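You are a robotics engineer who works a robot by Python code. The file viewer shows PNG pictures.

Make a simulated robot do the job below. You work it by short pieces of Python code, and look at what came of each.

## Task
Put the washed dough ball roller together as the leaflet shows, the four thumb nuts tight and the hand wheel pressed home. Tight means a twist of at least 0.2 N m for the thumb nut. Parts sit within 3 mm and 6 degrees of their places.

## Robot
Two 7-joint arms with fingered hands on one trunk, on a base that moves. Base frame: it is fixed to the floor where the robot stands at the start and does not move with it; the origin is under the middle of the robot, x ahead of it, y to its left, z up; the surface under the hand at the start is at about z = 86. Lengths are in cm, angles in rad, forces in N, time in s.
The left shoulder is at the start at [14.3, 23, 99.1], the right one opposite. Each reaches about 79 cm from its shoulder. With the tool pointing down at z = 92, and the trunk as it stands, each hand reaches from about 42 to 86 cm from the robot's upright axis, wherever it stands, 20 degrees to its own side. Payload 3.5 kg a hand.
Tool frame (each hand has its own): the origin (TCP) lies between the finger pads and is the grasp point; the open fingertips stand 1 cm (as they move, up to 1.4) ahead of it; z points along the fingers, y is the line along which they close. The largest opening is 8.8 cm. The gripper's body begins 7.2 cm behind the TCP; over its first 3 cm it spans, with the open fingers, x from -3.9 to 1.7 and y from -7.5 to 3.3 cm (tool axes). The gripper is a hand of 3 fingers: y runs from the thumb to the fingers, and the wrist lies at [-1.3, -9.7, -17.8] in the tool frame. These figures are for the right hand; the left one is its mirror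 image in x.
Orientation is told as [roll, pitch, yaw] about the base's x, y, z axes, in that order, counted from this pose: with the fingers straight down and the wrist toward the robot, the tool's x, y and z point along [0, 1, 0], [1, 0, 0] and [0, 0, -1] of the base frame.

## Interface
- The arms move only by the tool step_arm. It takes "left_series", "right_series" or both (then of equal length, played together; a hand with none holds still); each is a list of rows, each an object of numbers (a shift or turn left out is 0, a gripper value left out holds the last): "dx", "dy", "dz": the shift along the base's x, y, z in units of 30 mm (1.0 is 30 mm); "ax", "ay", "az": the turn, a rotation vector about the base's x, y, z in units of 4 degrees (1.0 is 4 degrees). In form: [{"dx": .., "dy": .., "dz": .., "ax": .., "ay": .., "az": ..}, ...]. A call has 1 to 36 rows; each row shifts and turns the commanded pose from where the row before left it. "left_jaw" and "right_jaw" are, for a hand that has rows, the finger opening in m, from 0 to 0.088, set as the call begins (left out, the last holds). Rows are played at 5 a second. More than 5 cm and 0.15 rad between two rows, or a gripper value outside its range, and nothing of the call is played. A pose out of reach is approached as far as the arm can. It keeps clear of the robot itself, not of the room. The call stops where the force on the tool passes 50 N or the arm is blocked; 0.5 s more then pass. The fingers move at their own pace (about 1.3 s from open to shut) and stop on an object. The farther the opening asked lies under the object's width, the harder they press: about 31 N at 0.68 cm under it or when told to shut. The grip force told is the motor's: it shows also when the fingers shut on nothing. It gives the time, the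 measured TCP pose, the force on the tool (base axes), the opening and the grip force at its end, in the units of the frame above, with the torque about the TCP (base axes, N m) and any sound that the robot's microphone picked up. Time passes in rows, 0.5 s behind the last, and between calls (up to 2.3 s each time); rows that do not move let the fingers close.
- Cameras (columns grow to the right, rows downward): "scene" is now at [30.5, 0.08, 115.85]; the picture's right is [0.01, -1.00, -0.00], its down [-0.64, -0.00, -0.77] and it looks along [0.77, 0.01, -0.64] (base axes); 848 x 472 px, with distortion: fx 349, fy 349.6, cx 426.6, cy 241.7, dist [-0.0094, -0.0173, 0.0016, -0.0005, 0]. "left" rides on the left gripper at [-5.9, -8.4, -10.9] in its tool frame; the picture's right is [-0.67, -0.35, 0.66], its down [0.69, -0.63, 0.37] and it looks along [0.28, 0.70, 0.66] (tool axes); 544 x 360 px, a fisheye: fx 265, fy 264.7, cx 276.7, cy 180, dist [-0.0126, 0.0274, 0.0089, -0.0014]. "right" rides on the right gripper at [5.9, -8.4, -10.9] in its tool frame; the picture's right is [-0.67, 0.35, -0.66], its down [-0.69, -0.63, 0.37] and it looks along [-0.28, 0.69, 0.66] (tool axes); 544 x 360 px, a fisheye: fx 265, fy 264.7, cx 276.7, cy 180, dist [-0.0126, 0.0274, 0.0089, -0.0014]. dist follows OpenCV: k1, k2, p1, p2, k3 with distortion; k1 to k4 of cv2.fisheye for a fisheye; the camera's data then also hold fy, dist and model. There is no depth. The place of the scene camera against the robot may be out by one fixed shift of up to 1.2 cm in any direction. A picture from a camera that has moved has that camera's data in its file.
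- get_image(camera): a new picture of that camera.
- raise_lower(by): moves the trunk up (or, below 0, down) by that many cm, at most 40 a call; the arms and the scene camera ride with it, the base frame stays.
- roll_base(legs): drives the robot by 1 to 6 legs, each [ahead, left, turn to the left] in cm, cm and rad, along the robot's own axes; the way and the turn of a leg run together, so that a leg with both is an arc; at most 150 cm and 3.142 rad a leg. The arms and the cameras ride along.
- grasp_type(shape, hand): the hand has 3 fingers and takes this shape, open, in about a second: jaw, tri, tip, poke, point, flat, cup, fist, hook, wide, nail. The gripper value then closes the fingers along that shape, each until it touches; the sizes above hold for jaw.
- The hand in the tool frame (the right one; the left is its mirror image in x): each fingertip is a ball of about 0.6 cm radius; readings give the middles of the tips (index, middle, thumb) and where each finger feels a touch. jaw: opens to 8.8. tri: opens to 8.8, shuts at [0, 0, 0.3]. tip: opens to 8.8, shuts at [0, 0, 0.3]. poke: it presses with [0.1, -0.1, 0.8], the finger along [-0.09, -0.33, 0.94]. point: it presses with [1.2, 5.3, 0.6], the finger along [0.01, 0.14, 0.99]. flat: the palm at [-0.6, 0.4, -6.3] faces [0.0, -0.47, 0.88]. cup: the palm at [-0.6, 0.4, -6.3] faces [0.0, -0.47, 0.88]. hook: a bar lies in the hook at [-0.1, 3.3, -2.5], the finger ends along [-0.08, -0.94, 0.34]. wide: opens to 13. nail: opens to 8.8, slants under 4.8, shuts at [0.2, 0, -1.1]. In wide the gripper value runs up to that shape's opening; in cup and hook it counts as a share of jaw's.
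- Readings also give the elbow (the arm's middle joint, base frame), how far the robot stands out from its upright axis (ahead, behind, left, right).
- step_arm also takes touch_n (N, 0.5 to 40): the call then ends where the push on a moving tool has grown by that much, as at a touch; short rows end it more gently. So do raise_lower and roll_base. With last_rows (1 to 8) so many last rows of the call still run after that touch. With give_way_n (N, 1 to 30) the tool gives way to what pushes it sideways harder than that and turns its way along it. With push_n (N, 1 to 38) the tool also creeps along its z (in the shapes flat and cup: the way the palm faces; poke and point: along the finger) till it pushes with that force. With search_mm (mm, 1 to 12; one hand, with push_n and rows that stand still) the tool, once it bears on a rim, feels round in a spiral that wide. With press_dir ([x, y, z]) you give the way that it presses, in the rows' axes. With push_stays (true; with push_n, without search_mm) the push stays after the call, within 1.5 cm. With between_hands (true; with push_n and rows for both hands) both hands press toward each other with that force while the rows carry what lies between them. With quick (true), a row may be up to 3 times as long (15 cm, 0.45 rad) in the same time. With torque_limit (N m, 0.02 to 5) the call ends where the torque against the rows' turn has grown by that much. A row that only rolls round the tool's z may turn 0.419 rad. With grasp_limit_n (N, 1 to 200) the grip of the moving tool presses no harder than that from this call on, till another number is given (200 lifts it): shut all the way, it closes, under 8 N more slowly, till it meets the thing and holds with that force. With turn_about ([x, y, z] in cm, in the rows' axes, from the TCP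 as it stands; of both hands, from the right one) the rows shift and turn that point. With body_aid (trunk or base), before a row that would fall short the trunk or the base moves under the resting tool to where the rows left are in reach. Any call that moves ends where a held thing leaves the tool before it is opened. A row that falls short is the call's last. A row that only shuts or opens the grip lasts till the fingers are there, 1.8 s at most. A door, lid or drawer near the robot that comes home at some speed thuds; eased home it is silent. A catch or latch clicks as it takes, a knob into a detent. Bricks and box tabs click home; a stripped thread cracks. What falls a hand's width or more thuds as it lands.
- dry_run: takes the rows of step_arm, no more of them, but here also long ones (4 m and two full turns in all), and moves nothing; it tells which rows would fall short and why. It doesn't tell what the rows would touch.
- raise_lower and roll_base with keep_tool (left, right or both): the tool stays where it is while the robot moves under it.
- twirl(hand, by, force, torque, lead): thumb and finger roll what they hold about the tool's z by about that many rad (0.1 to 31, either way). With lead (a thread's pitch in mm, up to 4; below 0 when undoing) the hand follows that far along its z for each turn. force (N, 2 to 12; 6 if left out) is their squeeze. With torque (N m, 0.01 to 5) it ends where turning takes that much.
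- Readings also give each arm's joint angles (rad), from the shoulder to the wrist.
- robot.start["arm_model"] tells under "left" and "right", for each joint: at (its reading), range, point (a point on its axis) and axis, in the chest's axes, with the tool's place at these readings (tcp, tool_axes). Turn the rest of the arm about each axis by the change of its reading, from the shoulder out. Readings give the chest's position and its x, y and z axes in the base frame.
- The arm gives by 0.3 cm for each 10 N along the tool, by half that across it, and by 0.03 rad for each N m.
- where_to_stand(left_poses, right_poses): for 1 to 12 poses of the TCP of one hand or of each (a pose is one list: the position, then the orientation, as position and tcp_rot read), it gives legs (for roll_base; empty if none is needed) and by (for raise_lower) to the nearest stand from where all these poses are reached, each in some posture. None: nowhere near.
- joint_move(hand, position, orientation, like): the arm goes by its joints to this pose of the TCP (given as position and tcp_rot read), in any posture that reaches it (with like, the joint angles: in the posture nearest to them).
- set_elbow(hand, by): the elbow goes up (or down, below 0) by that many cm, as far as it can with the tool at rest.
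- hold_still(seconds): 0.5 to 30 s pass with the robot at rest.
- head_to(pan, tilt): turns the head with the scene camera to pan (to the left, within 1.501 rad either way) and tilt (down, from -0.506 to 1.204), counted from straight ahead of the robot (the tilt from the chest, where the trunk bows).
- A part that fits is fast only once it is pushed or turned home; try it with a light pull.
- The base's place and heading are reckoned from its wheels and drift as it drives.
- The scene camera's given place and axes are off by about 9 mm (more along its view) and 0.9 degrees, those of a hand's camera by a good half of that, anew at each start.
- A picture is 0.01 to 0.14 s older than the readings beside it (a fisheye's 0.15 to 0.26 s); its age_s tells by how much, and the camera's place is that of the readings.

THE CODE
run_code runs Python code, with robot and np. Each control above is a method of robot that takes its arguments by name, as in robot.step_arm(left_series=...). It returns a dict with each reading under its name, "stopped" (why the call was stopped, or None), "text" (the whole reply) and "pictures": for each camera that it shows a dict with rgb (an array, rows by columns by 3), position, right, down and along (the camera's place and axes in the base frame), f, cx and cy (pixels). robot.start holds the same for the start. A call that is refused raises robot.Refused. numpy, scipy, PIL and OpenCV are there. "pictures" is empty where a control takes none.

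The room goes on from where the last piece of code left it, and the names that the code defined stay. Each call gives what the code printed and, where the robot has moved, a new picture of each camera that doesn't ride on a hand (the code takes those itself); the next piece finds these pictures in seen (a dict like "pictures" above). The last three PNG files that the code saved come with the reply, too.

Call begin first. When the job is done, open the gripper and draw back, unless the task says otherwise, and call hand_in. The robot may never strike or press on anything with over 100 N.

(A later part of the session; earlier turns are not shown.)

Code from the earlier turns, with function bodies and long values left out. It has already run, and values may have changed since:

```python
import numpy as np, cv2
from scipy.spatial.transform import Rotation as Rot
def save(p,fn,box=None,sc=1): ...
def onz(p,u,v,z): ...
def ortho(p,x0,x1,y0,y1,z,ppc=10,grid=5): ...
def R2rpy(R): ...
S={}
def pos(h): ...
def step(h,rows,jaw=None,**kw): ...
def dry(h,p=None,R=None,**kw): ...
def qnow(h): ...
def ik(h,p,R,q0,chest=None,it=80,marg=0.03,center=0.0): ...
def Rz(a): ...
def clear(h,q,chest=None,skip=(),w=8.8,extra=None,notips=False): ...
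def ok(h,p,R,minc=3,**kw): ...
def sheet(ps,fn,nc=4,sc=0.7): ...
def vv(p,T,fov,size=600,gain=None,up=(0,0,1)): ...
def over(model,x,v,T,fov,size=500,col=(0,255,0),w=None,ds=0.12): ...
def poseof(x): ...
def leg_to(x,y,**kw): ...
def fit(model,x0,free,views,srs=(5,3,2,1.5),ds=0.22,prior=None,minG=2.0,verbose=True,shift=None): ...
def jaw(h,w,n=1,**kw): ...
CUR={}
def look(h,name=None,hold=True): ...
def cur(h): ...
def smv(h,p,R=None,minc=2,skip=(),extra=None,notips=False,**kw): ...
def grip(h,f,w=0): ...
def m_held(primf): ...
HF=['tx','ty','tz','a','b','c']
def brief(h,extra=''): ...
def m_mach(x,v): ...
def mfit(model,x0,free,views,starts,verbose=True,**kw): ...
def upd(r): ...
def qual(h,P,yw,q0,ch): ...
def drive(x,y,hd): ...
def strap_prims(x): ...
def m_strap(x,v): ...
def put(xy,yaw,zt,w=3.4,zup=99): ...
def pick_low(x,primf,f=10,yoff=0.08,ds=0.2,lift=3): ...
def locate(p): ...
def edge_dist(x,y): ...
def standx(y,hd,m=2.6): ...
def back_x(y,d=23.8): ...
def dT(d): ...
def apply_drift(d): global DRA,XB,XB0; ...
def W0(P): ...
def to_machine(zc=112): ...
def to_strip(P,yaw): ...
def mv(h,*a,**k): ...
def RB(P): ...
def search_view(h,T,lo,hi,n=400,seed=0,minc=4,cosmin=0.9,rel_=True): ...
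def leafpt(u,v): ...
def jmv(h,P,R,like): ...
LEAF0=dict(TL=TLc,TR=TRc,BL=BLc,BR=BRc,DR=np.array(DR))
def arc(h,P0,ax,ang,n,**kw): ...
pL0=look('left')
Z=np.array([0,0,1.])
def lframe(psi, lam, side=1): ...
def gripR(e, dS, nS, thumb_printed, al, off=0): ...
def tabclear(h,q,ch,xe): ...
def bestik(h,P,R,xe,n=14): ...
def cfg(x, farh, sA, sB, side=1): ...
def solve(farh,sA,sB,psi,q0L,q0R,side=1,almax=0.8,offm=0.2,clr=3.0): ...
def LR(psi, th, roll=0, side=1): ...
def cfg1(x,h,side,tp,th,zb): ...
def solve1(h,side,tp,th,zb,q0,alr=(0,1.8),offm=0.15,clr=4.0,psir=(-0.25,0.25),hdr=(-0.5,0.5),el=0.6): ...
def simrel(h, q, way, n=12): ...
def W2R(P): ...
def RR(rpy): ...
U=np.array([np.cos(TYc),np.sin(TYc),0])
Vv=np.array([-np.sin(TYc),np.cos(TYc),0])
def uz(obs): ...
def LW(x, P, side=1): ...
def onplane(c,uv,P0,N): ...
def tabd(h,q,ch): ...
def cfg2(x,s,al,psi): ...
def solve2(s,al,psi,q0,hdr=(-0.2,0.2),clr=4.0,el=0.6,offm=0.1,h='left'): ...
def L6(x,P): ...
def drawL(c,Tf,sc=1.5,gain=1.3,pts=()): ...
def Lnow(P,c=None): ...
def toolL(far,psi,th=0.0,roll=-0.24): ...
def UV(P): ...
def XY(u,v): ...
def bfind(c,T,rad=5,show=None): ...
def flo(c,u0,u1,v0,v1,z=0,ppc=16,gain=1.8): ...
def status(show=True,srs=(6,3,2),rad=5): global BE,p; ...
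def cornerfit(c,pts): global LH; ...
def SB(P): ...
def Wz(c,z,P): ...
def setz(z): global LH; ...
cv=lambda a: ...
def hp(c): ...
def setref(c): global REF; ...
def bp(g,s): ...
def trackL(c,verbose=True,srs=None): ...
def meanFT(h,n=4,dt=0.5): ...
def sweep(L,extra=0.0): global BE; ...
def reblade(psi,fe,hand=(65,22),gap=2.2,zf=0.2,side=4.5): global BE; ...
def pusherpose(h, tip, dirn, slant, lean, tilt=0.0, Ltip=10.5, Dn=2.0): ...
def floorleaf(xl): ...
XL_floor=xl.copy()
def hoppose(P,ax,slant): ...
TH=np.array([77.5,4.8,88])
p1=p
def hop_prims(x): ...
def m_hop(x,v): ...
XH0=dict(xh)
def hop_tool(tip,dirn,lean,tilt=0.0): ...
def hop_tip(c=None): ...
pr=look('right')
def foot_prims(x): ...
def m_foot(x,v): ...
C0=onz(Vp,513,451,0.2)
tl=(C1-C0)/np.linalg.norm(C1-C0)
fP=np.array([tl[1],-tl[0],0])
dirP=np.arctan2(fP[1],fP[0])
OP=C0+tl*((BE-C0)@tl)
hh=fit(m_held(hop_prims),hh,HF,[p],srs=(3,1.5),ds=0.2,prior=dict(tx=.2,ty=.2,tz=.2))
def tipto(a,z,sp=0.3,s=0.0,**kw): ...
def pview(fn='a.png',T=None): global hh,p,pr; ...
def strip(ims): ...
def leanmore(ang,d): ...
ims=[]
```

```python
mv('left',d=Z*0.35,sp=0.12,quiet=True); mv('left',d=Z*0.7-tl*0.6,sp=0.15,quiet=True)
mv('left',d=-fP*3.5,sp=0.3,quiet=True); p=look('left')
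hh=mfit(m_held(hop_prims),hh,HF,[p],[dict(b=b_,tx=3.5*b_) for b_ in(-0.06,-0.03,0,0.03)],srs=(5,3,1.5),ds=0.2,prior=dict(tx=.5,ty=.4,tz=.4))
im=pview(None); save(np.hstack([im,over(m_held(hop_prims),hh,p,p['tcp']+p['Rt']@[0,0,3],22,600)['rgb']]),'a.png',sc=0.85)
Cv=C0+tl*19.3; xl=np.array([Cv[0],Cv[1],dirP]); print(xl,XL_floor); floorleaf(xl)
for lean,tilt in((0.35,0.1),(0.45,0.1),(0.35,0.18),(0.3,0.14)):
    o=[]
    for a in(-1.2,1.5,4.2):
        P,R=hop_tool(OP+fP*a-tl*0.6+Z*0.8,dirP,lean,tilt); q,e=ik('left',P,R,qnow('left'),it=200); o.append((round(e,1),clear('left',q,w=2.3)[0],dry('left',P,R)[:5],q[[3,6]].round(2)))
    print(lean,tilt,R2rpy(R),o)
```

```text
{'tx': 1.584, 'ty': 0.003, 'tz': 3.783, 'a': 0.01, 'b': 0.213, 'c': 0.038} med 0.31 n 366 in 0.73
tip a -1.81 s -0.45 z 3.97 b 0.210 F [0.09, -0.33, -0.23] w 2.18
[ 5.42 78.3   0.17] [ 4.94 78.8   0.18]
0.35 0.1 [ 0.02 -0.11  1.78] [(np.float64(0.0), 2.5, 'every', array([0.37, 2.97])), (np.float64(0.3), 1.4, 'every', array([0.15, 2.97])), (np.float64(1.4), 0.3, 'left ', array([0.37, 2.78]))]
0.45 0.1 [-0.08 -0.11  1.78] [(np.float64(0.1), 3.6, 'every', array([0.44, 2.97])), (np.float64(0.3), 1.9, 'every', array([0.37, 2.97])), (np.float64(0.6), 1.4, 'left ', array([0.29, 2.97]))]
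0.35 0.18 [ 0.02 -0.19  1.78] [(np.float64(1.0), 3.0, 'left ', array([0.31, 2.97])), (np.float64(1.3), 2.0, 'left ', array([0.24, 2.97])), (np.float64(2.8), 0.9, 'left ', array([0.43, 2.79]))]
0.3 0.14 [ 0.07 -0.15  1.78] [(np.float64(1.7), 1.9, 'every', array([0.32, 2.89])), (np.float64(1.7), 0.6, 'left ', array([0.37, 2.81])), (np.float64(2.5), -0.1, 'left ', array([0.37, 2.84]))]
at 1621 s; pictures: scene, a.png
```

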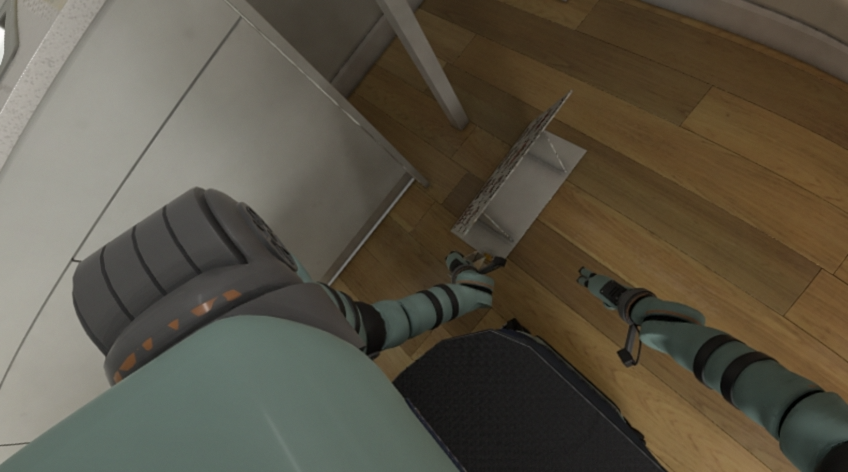

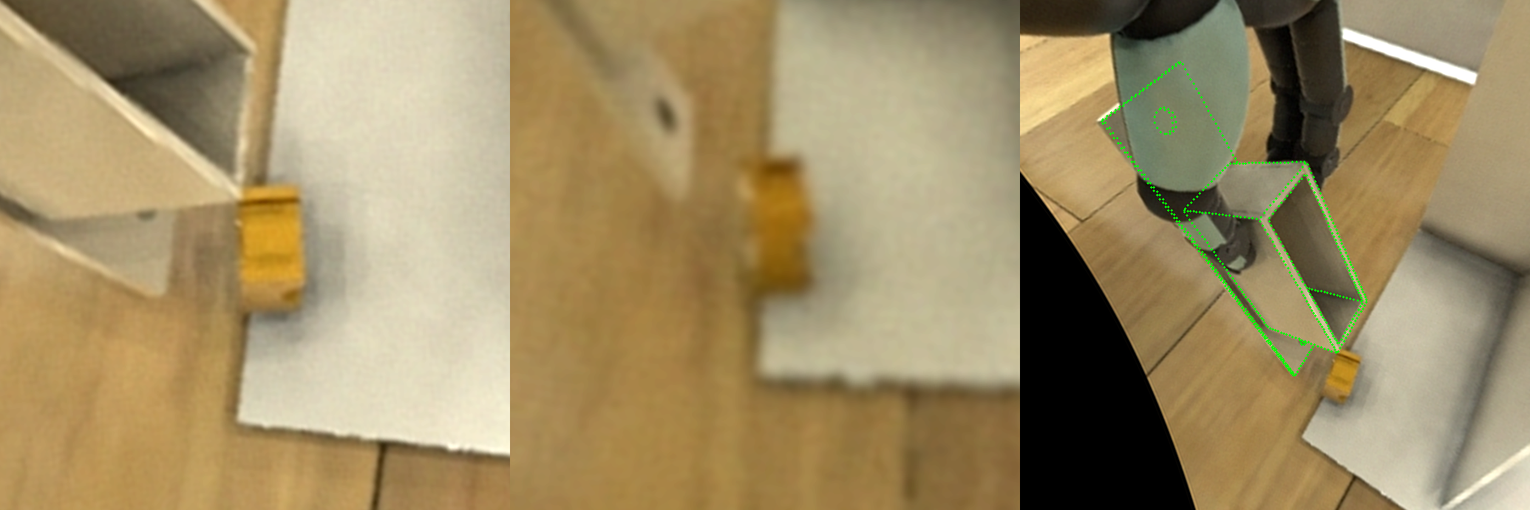

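```python
P,R=hop_tool(OP+fP*(-2.0)-tl*0.5+Z*3.5,dirP,0.45,0.08); print(dry('left',P,R)[:60]); mv('left',P,R,sp=0.3,asp=0.02,touch_n=3)
P,R=hop_tool(OP+fP*(-1.6)-tl*0.5+Z*0.85,dirP,0.45,0.08); print(dry('left',P,R)[:60]); mv('left',P,R,sp=0.3,asp=0.02,touch_n=3); print(qnow('left'))
i0=pview(None,T=OP+fP*1.5+Z*.8)
mv('left',d=fP*2.2,sp=0.15,quiet=True); i1=pview(None,T=OP+fP*1.5+Z*.8)
save(np.vstack([i0,i1]),'a.png',sc=0.8); print(clear('left',qnow('left'),w=2.3))
```

```text
every row is in reach
left fingertips at the last pose, as n
 l p [3.99, 61.44, 14.65] r [-0.079, -0.089, 1.776] F [-0.1, -0.2, -0.4] T [-0.01, 0.01, 0.03] w 2.18 g 23.2 
every row is in reach
left fingertips at the last pose, as n
 l p [4.44, 61.35, 11.94] r [-0.081, -0.089, 1.776] F [-0.4, 0.8, -0.3] T [0.0, 0.02, 0.01] w 2.18 g 23.2 
[ 0.41  0.09 -0.16  0.55 -0.65 -1.05  3.03]
tip a -1.62 s -0.54 z 0.92 b 0.207 F [-0.19, -0.43, -0.34] w 2.18
tip a 0.20 s -0.34 z 0.97 b 0.228 F [-0.18, -0.24, -0.38] w 2.18
(1.9, 'fsheet', 'hand')
at 1629 s; pictures: scene, a.png
```

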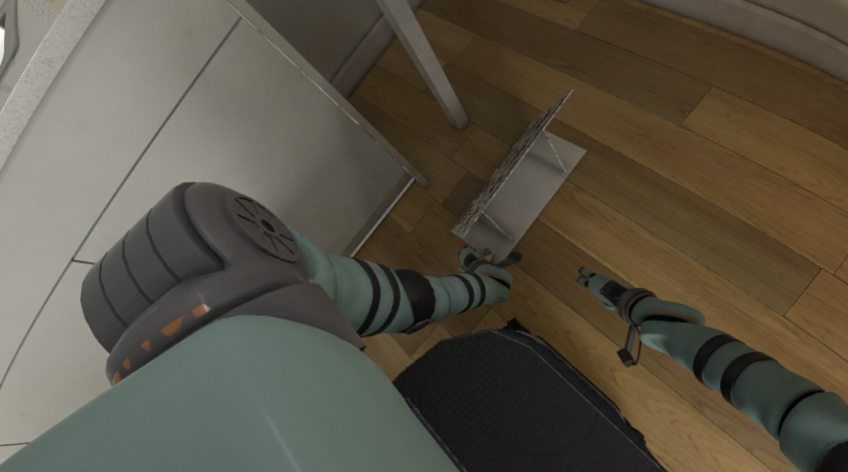

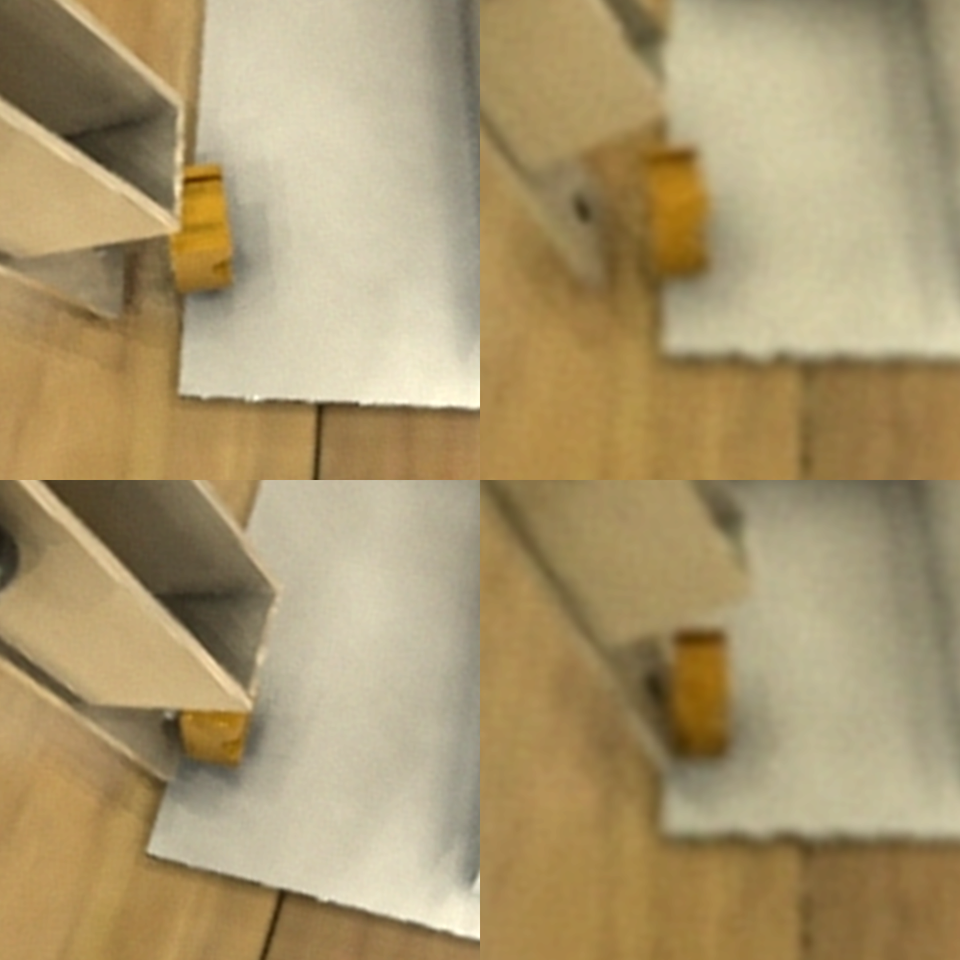

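```python
ims=[]
for k in range(2):
    bx,by,_=S['robot x, y, heading']; leg_to(bx+fP[0]*2.1,by+fP[1]*2.1,touch_n=3); CUR.clear()
    ims.append(pview(None,T=OP+fP*3.5+Z*.8)); print(clear('left',qnow('left'),w=2.3))
save(np.vstack(ims),'a.png',sc=0.8)
```

```text
tip a 2.32 s -0.46 z 0.96 b 0.225 F [-0.05, -0.18, -0.45] w 2.18
(1.0, 'fsheet', 'hand')
tip a 4.56 s -0.43 z 1.03 b 0.224 F [0.09, -0.4, -0.24] w 2.19
(1.0, 'fsheet', 'hand')
at 1633 s; pictures: scene, a.png
```

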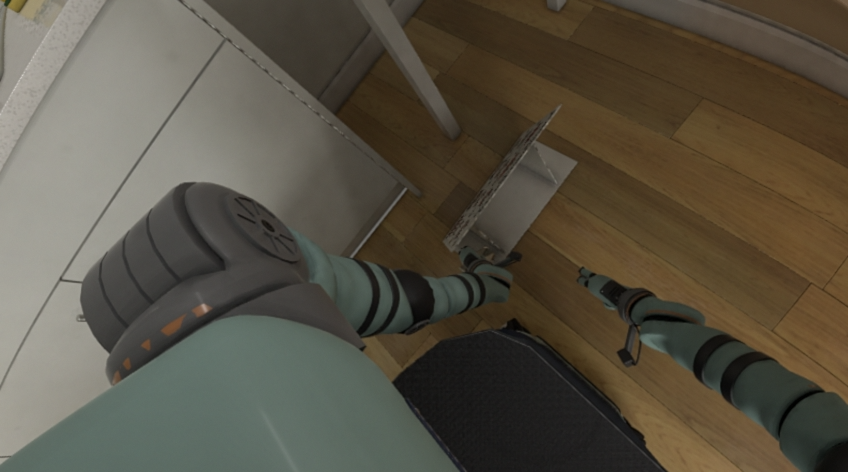

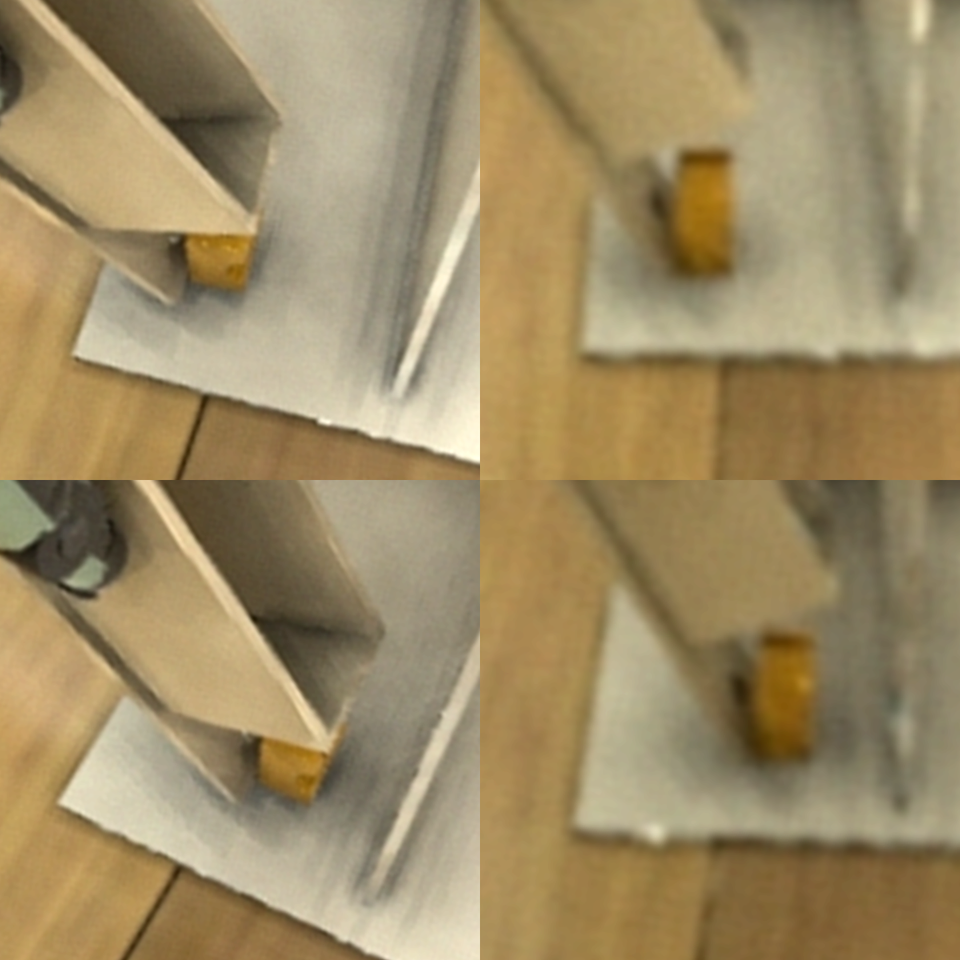

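```python
bx,by,_=S['robot x, y, heading']; leg_to(bx-fP[0]*7,by-fP[1]*7,touch_n=3); CUR.clear()
grip('left',18)
mv('left',d=Z*6-fP*1.0,sp=0.8,touch_n=3)
p=look('left'); pr=look('right'); sheet([vv(c,OP+fP*4,20,500) for c in(p,pr)],'a.png',nc=2,sc=1)
leg_to(*XY(-32,6),touch_n=6); CUR.clear()
smv('right',RB([42,-12,32]),RR([0,0,1.3]),sp=2.5); smv('right',RB([44,-28,48]),RR([0,0,0.3]),sp=2.5)
smv('left',RB([30,36,30]),RR([0,0,1.4]),sp=2.0,asp=0.06); smv('left',RB([38,34,42]),RR([0,0,1.0]),sp=2.0,asp=0.06); print(qnow('left'),qnow('right'))
```

```text
l p [3.63, 61.29, 12.14] r [-0.079, -0.089, 1.776] F [0.0, 0.0, -0.2] T [-0.02, -0.02, -0.04] w 2.25 g 18.2 
   tips [[-0.79, 1.64, 0.24], [0.69, 1.65, 0.32], [0.01, -1.96, 0.29]]
 l p [2.66, 61.15, 18.09] r [-0.079, -0.089, 1.776] F [-0.8, 0.4, -0.4] T [0.0, 0.0, -0.02] w 2.25 g 17.6 
 r p [10.6, -4.54, 32.27] r [-0.006, -0.005, 1.417] F [-0.2, 0.1, 0.0] T [0.01, 0.03, 0.0] w 4.93 g 0.0 
 r p [14.65, -20.04, 48.04] r [0.0, -0.004, 0.42] F [0.2, 0.1, 0.6] T [-0.02, -0.02, 0.0] w 4.93 g 0.1 
 l p [-6.83, 41.94, 30.03] r [-0.003, 0.002, 1.516] F [-0.7, -0.5, -0.7] T [0.0, -0.02, 0.02] w 2.29 g 17.7 
 l p [1.35, 40.71, 41.97] r [-0.001, -0.001, 1.113] F [0.2, 0.5, -0.7] T [-0.01, -0.02, 0.02] w 2.29 g 17.9 
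[-0.01  0.36 -0.11  2.23  0.16 -1.74  1.85] [ 0.27  1.35 -0.49  2.32  0.5  -0.93  1.25]
at 1656 s; pictures: scene, a.png
```

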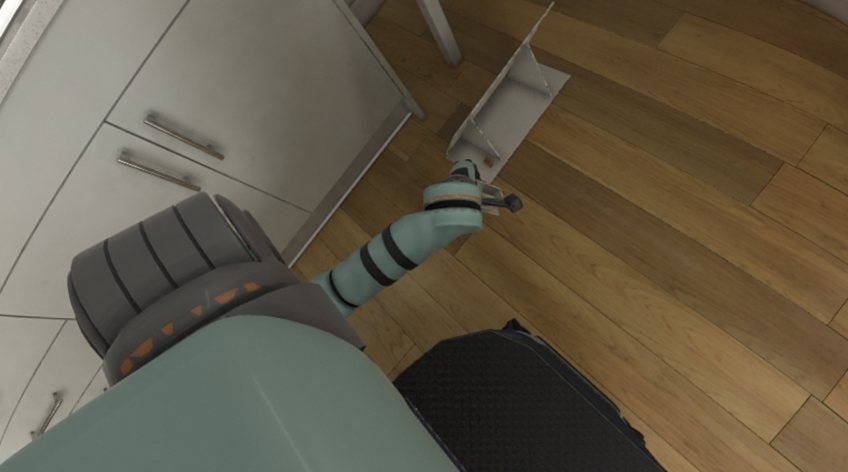

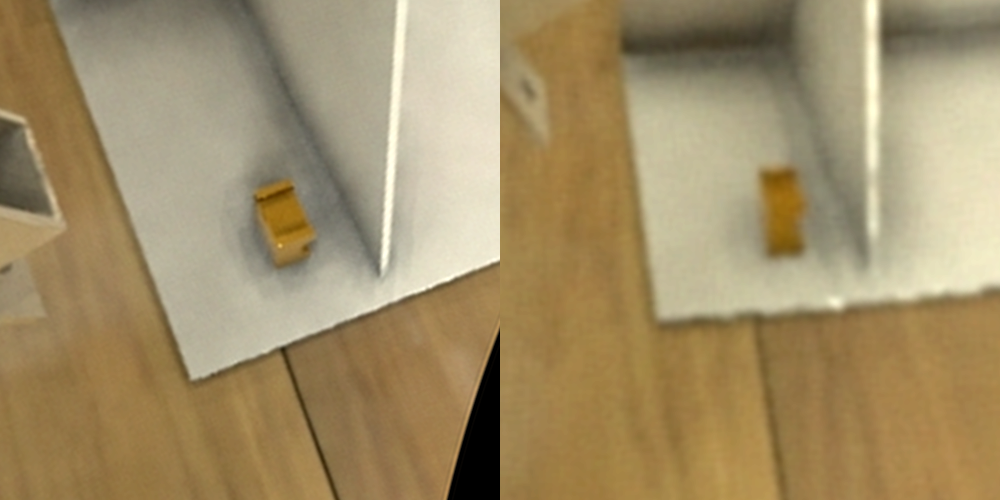

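```python
r=upd(robot.raise_lower(by=25.4)); CUR.clear(); brief('left')
smv('right',RB([45,-30,95]),RR([0,0,0.0]),sp=3); smv('right',RB([42,-30,131]),RR([0,0,0.0]),sp=3); print(qnow('right'))
smv('left',RB([44,28,80]),RR([0,0,0]),sp=2.0,asp=0.06)
smv('left',RB([48,20,104]),hoppose(None,-Vv,0.9),sp=2.0,asp=0.06); print(qnow('left'))
upd(robot.head_to(pan=0.0,tilt=0.6))
leg_to(*XY(12,-6),touch_n=12); CUR.clear()
smv('left',XH0_:=np.array([XH0['x'],XH0['y'],86.03])+Vv*3+Z*10-U*3,sp=2.0)
p=look('left'); hh=fit(m_held(hop_prims),hh,HF,[p],srs=(4,2,1.5),ds=0.2,prior=dict(tx=.3,ty=.3,tz=.3)); save(p,'a.png',sc=1.5)
```

```text
l p [1.39, 40.73, 67.21] r [-0.003, 0.004, 1.115] F [0.6, -0.4, 0.0] T [0.0, -0.05, 0.03] w 2.29 g 17.8 
 r p [15.97, -21.96, 95.16] r [0.01, 0.005, 0.117] F [-1.2, 0.1, 0.2] T [0.0, 0.0, -0.04] w 4.93 g 0.1 
 r p [12.9, -22.16, 131.16] r [0.008, -0.001, 0.108] F [-0.1, 0.8, -0.8] T [-0.02, 0.0, -0.02] w 4.93 g 0.0 
[ 1.72  1.51 -0.64  1.84  2.5  -2.32  1.65]
 l p [7.98, 35.61, 79.99] r [0.003, -0.003, 0.115] F [0.4, 0.2, -0.1] T [0.02, -0.02, 0.0] w 2.3 g 17.9 
 l p [13.04, 28.06, 103.99] r [-0.896, -0.004, 0.12] F [0.2, 0.0, 0.0] T [0.02, -0.02, -0.02] w 2.3 g 17.8 
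[ 0.4   0.92 -0.03  2.07  1.66 -1.24  1.26]
 l p [74.37, 7.45, 95.77] r [-0.896, -0.002, 0.129] F [-0.6, 0.3, -0.3] T [0.0, -0.01, 0.0] w 2.29 g 17.9 
{'tx': 1.736, 'ty': -0.088, 'tz': 3.551, 'a': 0.006, 'b': 0.284, 'c': 0.009} med 0.22 n 371 in 0.82
at 1688 s; pictures: scene, a.png
```

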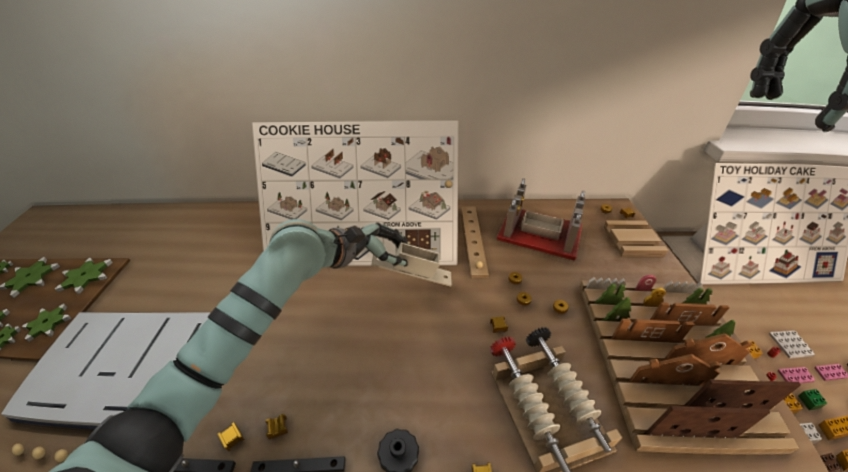

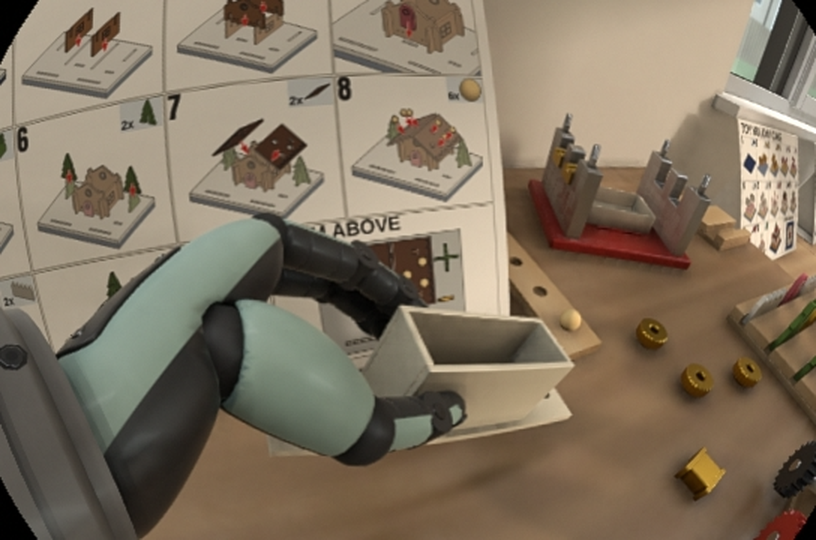

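```python
ps=look('scene')
print('nut now',onz(p,652/1.5,331/1.5,87.0),onz(p,697/1.5,379/1.5,87.0),'strip corner',onz(p,601/1.5,342/1.5,86.9))
print('nut before',onz(p1,650/1.5,312/1.5,87.0),onz(p1,688/1.5,350/1.5,87.0),'strip corner',onz(p1,609/1.5,319/1.5,86.9))
print('nut at lift-off',onz(pL0,638/1.5,45/1.5,87.0),'strip corner',onz(pL0,605/1.5,72/1.5,86.9))
```

```text
nut now [ 79.46 -14.93  87.  ] [ 73.92 -16.07  87.  ] strip corner [79.62 -9.19 86.9 ]
nut before [ 79.71 -15.13  87.  ] [ 74.25 -16.34  87.  ] strip corner [79.74 -9.15 86.9 ]
nut at lift-off [ 79.74 -15.14  87.  ] strip corner [79.95 -9.47 86.9 ]
at 1689 s; pictures: scene
```

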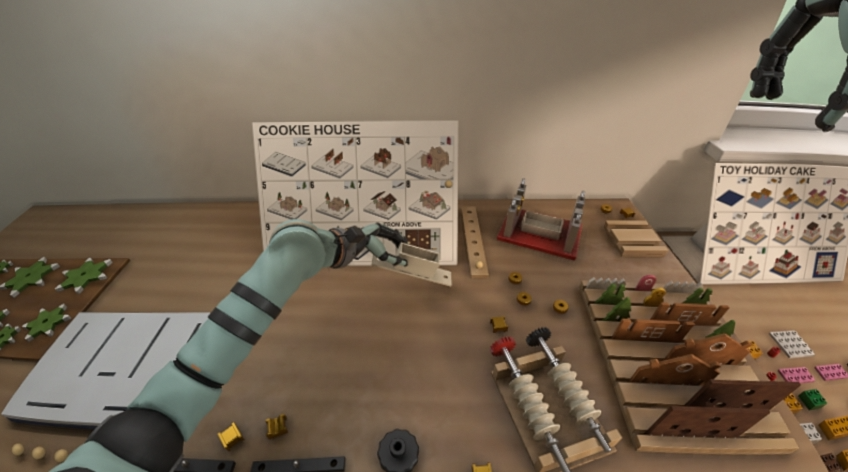

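```python
Rh0,th0=poseof(XH0); th1=th0-U*0.8
Rg=hoppose(None,Rh0[:,0],1.1); Pg=th1+Rh0@[-2.95,0.0,3.15]
print(ok('left',Pg,Rg,minc=1,w=2.3))
mv('left',Pg+Z*2.6,Rg,sp=1.0,touch_n=3)
mv('left',Pg+Z*0.25,Rg,sp=0.25,touch_n=4)
for k in range(4):
    F,T=meanFT('left',1); print(pos('left')[2],F)
    if F[2]>2.0: break
    mv('left',d=-Z*0.12,sp=0.12,quiet=True)
jaw('left',4.8,n=3); brief('left')
mv('left',d=-Rg[:,2]*4+Z*3,sp=0.8,touch_n=3)
p=look('left'); XHOP=fit(m_hop,dict(XH0,x=th1[0],y=th1[1]),['x','y','yaw'],[p],srs=(6,3,1.5),ds=0.2); save(over(m_hop,XHOP,p,TH,24,600),'a.png')
```

```text
(True, ((2.3, 'leaf2', 'hand'), np.float64(0.0), np.float64(0.68)), 'every row is in reach')
 l p [76.56, 7.85, 91.78] r [-1.097, 0.003, 0.135] F [-0.1, 0.3, -0.4] T [0.05, -0.03, -0.01] w 2.3 g 18.0 
 l p [76.59, 7.86, 89.73] r [-1.099, 0.001, 0.136] F [-0.1, 0.0, 0.2] T [-0.02, 0.01, 0.01] w 2.22 g 18.3 
89.73 [ 0.27  0.22 -0.39]
89.71 [-0.1   0.31  0.24]
89.4 [-0.24 -0.21  0.11]
89.41 [0.26 0.03 0.42]
 l p [76.52, 7.93, 89.2] r [-1.097, 0.003, 0.135] F [-0.5, -0.3, 0.0] T [-0.01, -0.01, 0.0] w 4.8 g 0.1 
 l p [76.02, 11.54, 93.92] r [-1.097, 0.003, 0.135] F [-0.2, 0.1, -0.1] T [0.03, -0.02, 0.02] w 4.8 g 0.1 
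{'x': 76.773, 'y': 5.034, 'yaw': -1.465} med 0.31 n 466 in 0.76
at 1704 s; pictures: scene, a.png
```

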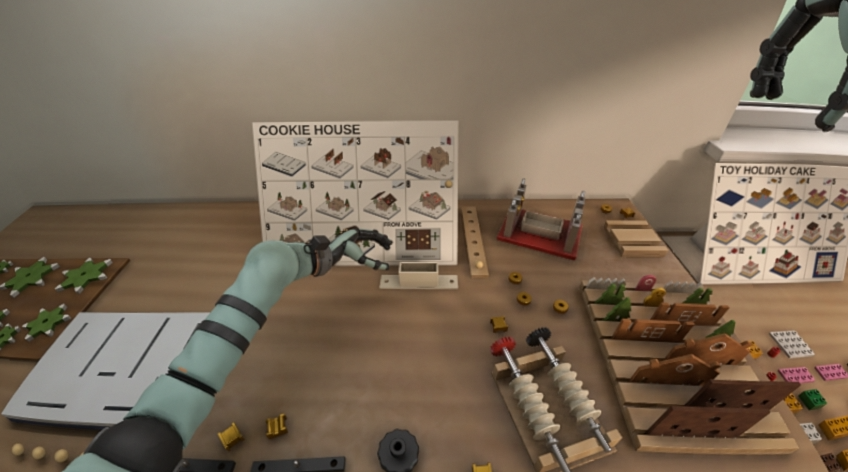

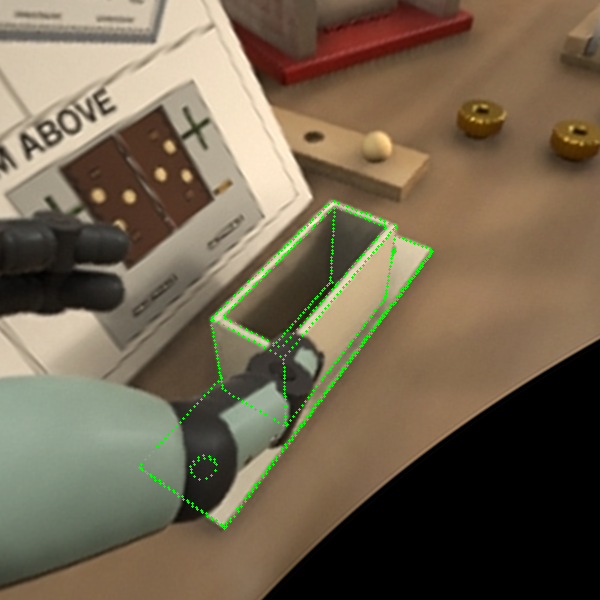

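```python
smv('left',RB([46,24,108]),RR([0,0,0]),sp=2.5)
r=upd(robot.raise_lower(by=16)); CUR.clear()
smv('left',RB([30,44,122]),RR([0,0,0.3]),sp=2.5)
upd(robot.head_to(pan=-0.1,tilt=0.8)); ps=look('scene')
im=ortho(ps,34,112,-55,42,86.5,12,5)
for k in ('BL','BR'):
    pass
cs=[LEAF0['BL'],LEAF0['BR'],LEAF0['BR']+U*19.3,LEAF0['BL']+U*19.3]
cv2.polylines(im,[np.array([[(42-c[1])*12,(112-c[0])*12] for c in cs]).astype('i4')],True,(255,0,255),1)
save(im,'a.png')
```

```text
l p [54.85, 25.41, 108.25] r [0.0, 0.0, 0.119] F [0.5, -0.3, 0.6] T [0.05, 0.02, 0.01] w 4.8 g 0.1 
 l p [36.29, 43.32, 122.14] r [-0.007, -0.002, 0.424] F [-0.5, -0.5, 0.1] T [0.03, -0.01, 0.0] w 4.8 g 0.0 
at 1714 s; pictures: scene, a.png
```

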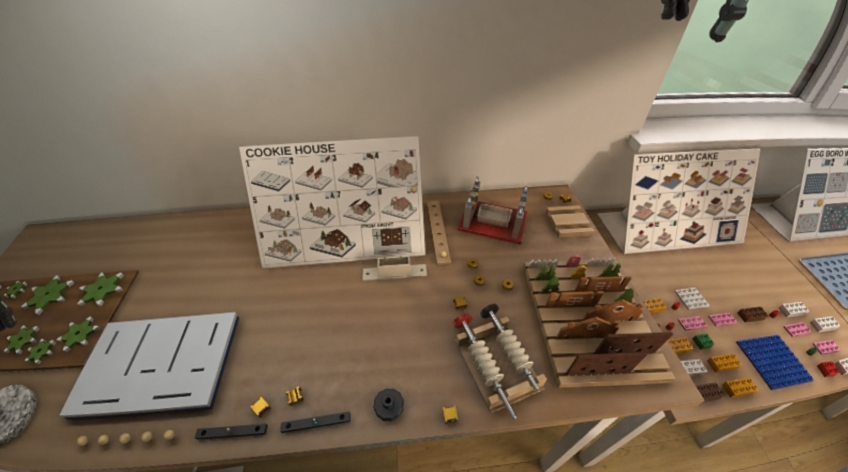

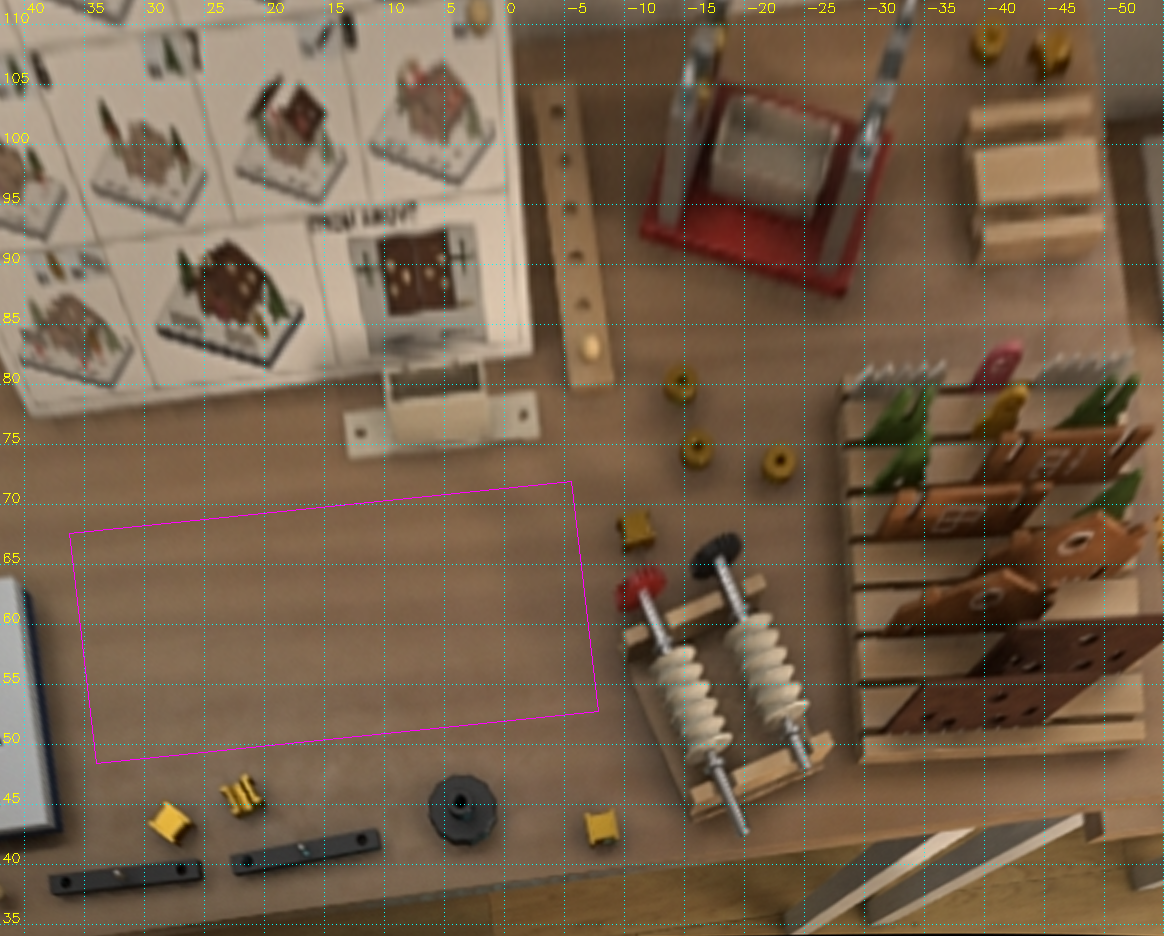

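```python
leg_to(*XY(-30,8)); CUR.clear()
smv('right',RB([45,-30,100]),RR([0,0,0.2]),sp=3); smv('right',RB([42,-28,86]),RR([0,0,0.6]),sp=3)
smv('left',RB([42,32,100]),RR([0,0,0.5]),sp=3); smv('left',RB([38,36,82]),RR([0,0,1.2]),sp=3); print(qnow('left'),qnow('right'))
r=upd(robot.raise_lower(by=-20)); r=upd(robot.raise_lower(by=float(S['trunk travel left (down, up)'][0])+0.2)); CUR.clear(); brief('left'); brief('right')
eL,nL,dS,nS=lframe(xl[2],0.524,1); G2=LW(xl,(17.5,13.5,23.8)); R2=gripR(eL,dS,nS,False,0,0); print(UV(G2),R2rpy(R2))
for x,y in((38,38),(36,40),(40,40)):
    print(x,y,dry('left',RB([x,y,23.8]),R2).split('\n')[0][:120],ik('left',RB([x,y,23.8]),R2,qnow('left'),it=200))
```

```text
r p [18.16, -19.43, 99.88] r [0.004, 0.005, 0.323] F [-0.2, 0.3, 0.8] T [-0.04, -0.02, -0.06] w 4.93 g 0.0 
 r p [15.07, -17.92, 85.76] r [0.001, 0.001, 0.726] F [-1.5, 0.2, -0.1] T [0.03, 0.02, -0.03] w 4.93 g 0.1 
 l p [7.2, 41.5, 100.23] r [-0.001, 0.0, 0.626] F [-0.7, -0.8, -1.1] T [0.02, 0.0, 0.02] w 4.8 g 0.2 
 l p [2.76, 44.97, 82.09] r [0.002, 0.002, 1.327] F [0.2, 0.1, -0.3] T [-0.02, 0.02, 0.0] w 4.8 g 0.1 
[ 0.48  0.86 -1.19  1.53  0.83 -1.68  2.75] [ 0.68  1.07 -1.42  1.57  0.79 -0.32  0.64]
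 l p [2.61, 45.08, 40.99] r [0.003, 0.001, 1.327] F [-0.1, 0.1, 0.6] T [0.01, 0.02, -0.03] w 4.8 g 0.1 
 r p [14.86, -18.02, 44.87] r [-0.001, 0.002, 0.724] F [-0.8, 0.0, -0.1] T [0.01, 0.04, -0.02] w 4.93 g 0.1 
[32.75 64.67] [ 0.   -0.52  1.75]
38 38 every row is in reach (array([ 0.55,  0.14, -0.21,  0.81, -0.36, -1.81,  2.97]), np.float64(0.012382045819927565))
36 40 every row is in reach (array([ 0.47,  0.17, -0.21,  0.88, -0.37, -1.79,  2.95]), np.float64(0.0035871097808049214))
40 40 every row is in reach (array([ 0.61,  0.18, -0.22,  0.73, -0.34, -1.76,  2.95]), np.float64(0.0006131532596486064))
at 1733 s; pictures: scene
```

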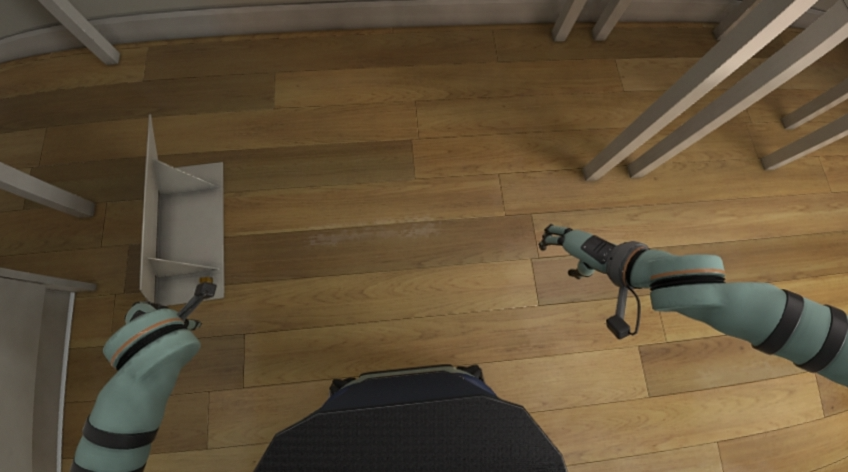

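```python
for dh in(0,0.15,0.3):
  for pt in(-0.5,-0.35):
    for x,y in((40,36),(44,34),(46,28)):
        R=RR([0,pt,1.63-dh]); q,e=ik('left',RB([x,y,23.8]),R,qnow('left'),it=150,center=0.3)
        b=UV(G2)-Rz(dh)[:2,:2]@[x,y]
        print(dh,pt,x,y,round(e,2),q,'base',b,'rsh',(b[0]+16.7*np.cos(dh)+24*np.sin(dh)).round(1))
```

```text
0 -0.5 40 36 0.0 [ 0.63 -0.1   0.37  0.75 -1.01 -1.55  2.77] base [-7.25 28.67] rsh 9.5
0 -0.5 44 34 0.0 [ 0.85 -0.07  0.48  0.44 -1.08 -1.58  2.9 ] base [-11.25  30.67] rsh 5.5
0 -0.5 46 28 1.28 [ 1.01 -0.19  1.    0.33 -1.59 -1.57  2.97] base [-13.25  36.67] rsh 3.5
0 -0.35 40 36 0.0 [ 0.51 -0.02  0.15  0.98 -0.66 -1.56  2.62] base [-7.25 28.67] rsh 9.5
0 -0.35 44 34 0.0 [ 0.67 -0.04  0.22  0.8  -0.71 -1.56  2.66] base [-11.25  30.67] rsh 5.5
0 -0.35 46 28 0.0 [ 0.84 -0.14  0.37  0.58 -0.9  -1.58  2.79] base [-13.25  36.67] rsh 3.5
0.15 -0.5 40 36 0.0 [ 0.52 -0.05  0.16  0.85 -0.95 -1.51  2.72] base [-1.42 23.09] rsh 18.7
0.15 -0.5 44 34 0.0 [ 0.7  -0.07  0.26  0.65 -1.03 -1.51  2.77] base [-5.67 24.47] rsh 14.4
0.15 -0.5 46 28 0.22 [ 0.95 -0.16  0.76  0.29 -1.51 -1.54  2.97] base [-8.55 30.11] rsh 11.6
0.15 -0.35 40 36 0.0 [ 0.43  0.04  0.01  1.05 -0.64 -1.5   2.57] base [-1.42 23.09] rsh 18.7
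0.15 -0.35 44 34 0.0 [ 0.58  0.02  0.03  0.91 -0.65 -1.52  2.6 ] base [-5.67 24.47] rsh 14.4
0.15 -0.35 46 28 0.0 [ 0.71 -0.08  0.08  0.73 -0.73 -1.58  2.7 ] base [-8.55 30.11] rsh 11.6
0.3 -0.5 40 36 0.0 [ 0.43  0.01  0.    0.93 -0.94 -1.44  2.67] base [ 5.18 18.45] rsh 28.2
0.3 -0.5 44 34 0.0 [ 0.58 -0.01  0.04  0.78 -0.95 -1.47  2.7 ] base [ 0.77 19.18] rsh 23.8
0.3 -0.5 46 28 0.0 [ 0.75 -0.11  0.12  0.55 -1.04 -1.55  2.83] base [-2.92 24.32] rsh 20.1
0.3 -0.35 40 36 0.0 [ 0.37  0.1  -0.1   1.11 -0.66 -1.42  2.51] base [ 5.18 18.45] rsh 28.2
0.3 -0.35 44 34 0.0 [ 0.5   0.08 -0.1   0.99 -0.64 -1.46  2.53] base [ 0.77 19.18] rsh 23.8
0.3 -0.35 46 28 0.0 [ 0.62 -0.02 -0.11  0.85 -0.67 -1.54  2.63] base [-2.92 24.32] rsh 20.1
at 1733 s; pictures: none, as the robot has not moved
```

```python
leg_to(*XY(-9.3,29.7),touch_n=6); CUR.clear(); upd(robot.head_to(pan=0.85,tilt=0.8))
R2=gripR(eL,dS,nS,False,0,-0.17); print(R2rpy(R2))
smv('left',G2+Z*9-nL*3,R2,sp=1.5,jaw=4.0); print(qnow('left'))
p=look('left'); ps=look('scene')
save(drawL(p,lambda P:LW(xl,P),2),'a.png'); save(drawL(ps,lambda P:LW(xl,P),2)[100:600,700:1400],'b.png')
```

```text
[ 0.   -0.35  1.75]
 l p [25.46, 65.0, 32.71] r [0.001, -0.356, 1.748] F [-0.1, 0.3, -0.1] T [0.0, 0.02, 0.0] w 3.98 g 0.0 
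[ 0.43  0.06 -0.17  1.44 -0.21 -2.12  2.71]
at 1744 s; pictures: scene, a.png, b.png
```

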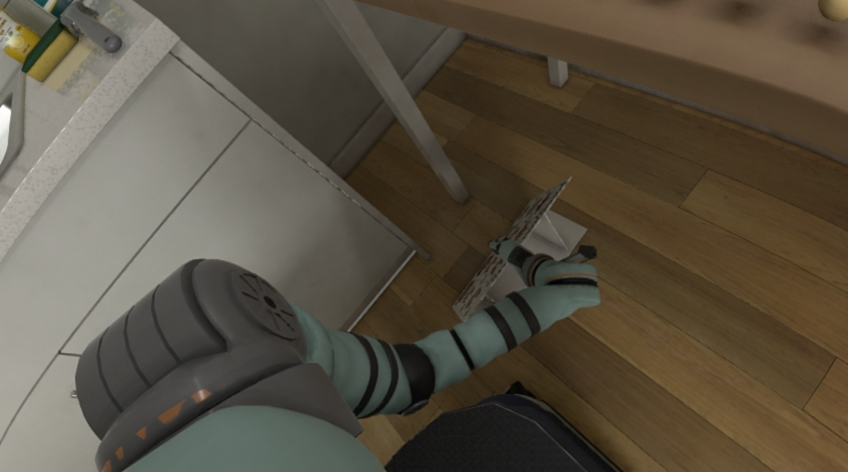

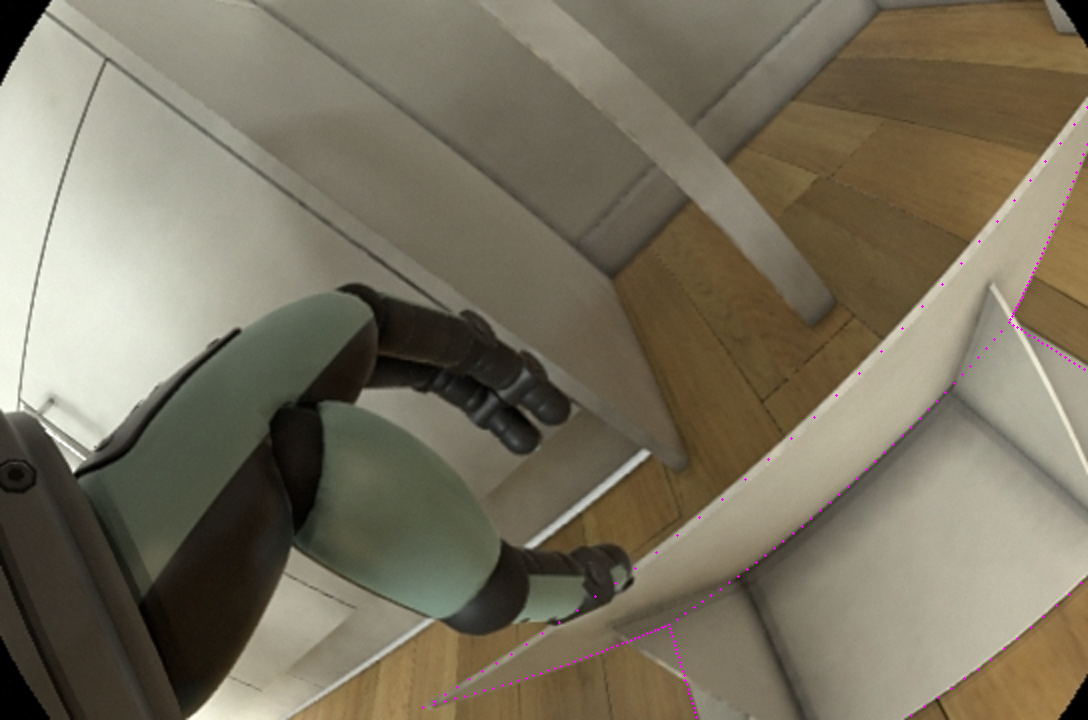

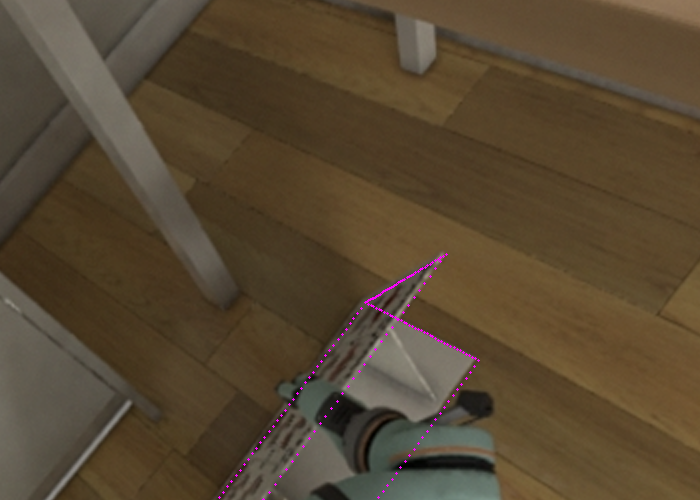

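```python
G2=LW(xl,(17.6,13.25,23.4))
mv('left',G2-dS*6,R2,sp=1.0,touch_n=3); mv('left',G2,R2,sp=0.5,touch_n=3)
grip('left',26); print(S.get('left_touch'),S['left_mean force'])
smv('right',RB([40,-10,32]),RR([0,-0.1,1.5]),sp=2.5); smv('right',RB([36,2,24]),RR([0,-0.1,1.6]),sp=2.0)
Pv=LW(xl,(17.6,0,0))
for k,ang in enumerate((-0.12,-0.11)):
    rows,pe,Re=arc('left',Pv,eL,ang,10)
    # keep the hand's lean: the sheet turns toward it
    for r_ in rows: r_['ax']*=0.3; r_['ay']*=0.3; r_['az']*=0.3
    R_=Rot.from_rotvec(eL*ang*0.3).as_matrix()@cur('left')[1]
    r=step('left',rows,touch_n=8); CUR['left']=(pe,R_)
    F,T=meanFT('left',2); print(pos('left'),S['left_tcp_rot'],F,T,r['stopped'])
    if r['stopped']: break
pr=look('right'); save(vv(pr,LW(xl,(10,10,8)),45,700),'a.png')
```

```text
l p [25.65, 65.4, 28.6] r [-0.002, -0.355, 1.748] F [-0.7, 0.1, -0.9] T [0.03, 0.0, 0.0] w 3.98 g 0.1 
 l p [25.13, 68.33, 23.3] r [-0.003, -0.355, 1.748] F [-1.0, 0.0, -0.4] T [-0.02, 0.0, 0.0] w 3.98 g 0.1 
 l p [25.08, 68.4, 23.49] r [-0.003, -0.357, 1.75] F [-0.3, -0.1, 0.1] T [0.11, 0.0, 0.01] w 0.0 g 26.2 
   tips [[-0.76, 0.27, 0.44], [0.66, 0.29, 0.23], [-0.05, -0.61, 0.17]]
[[-0.81, 0.13, 0.36], [0.64, 0.08, 0.52], [0.0, -0.35, 0.2]] [0.1, 1.23, 0.01]
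 r p [29.12, 23.3, 32.05] r [-0.001, -0.102, 1.627] F [0.2, -0.5, -0.1] T [0.01, 0.03, -0.01] w 4.93 g 0.0 
 r p [23.45, 34.75, 23.97] r [-0.003, -0.098, 1.723] F [-0.5, 1.0, -0.1] T [0.02, -0.02, 0.0] w 4.93 g 0.0 
[24.56 71.23 24.72] [-0.006, -0.316, 1.747] [-0.54 -0.55 -1.48] [ 0.04 -0.01  0.01] None
[23.96 74.1  25.71] [0.0, -0.284, 1.749] [ 0.4   0.1  -2.58] [ 0.01 -0.01  0.03] None
at 1765 s; pictures: scene, a.png
```

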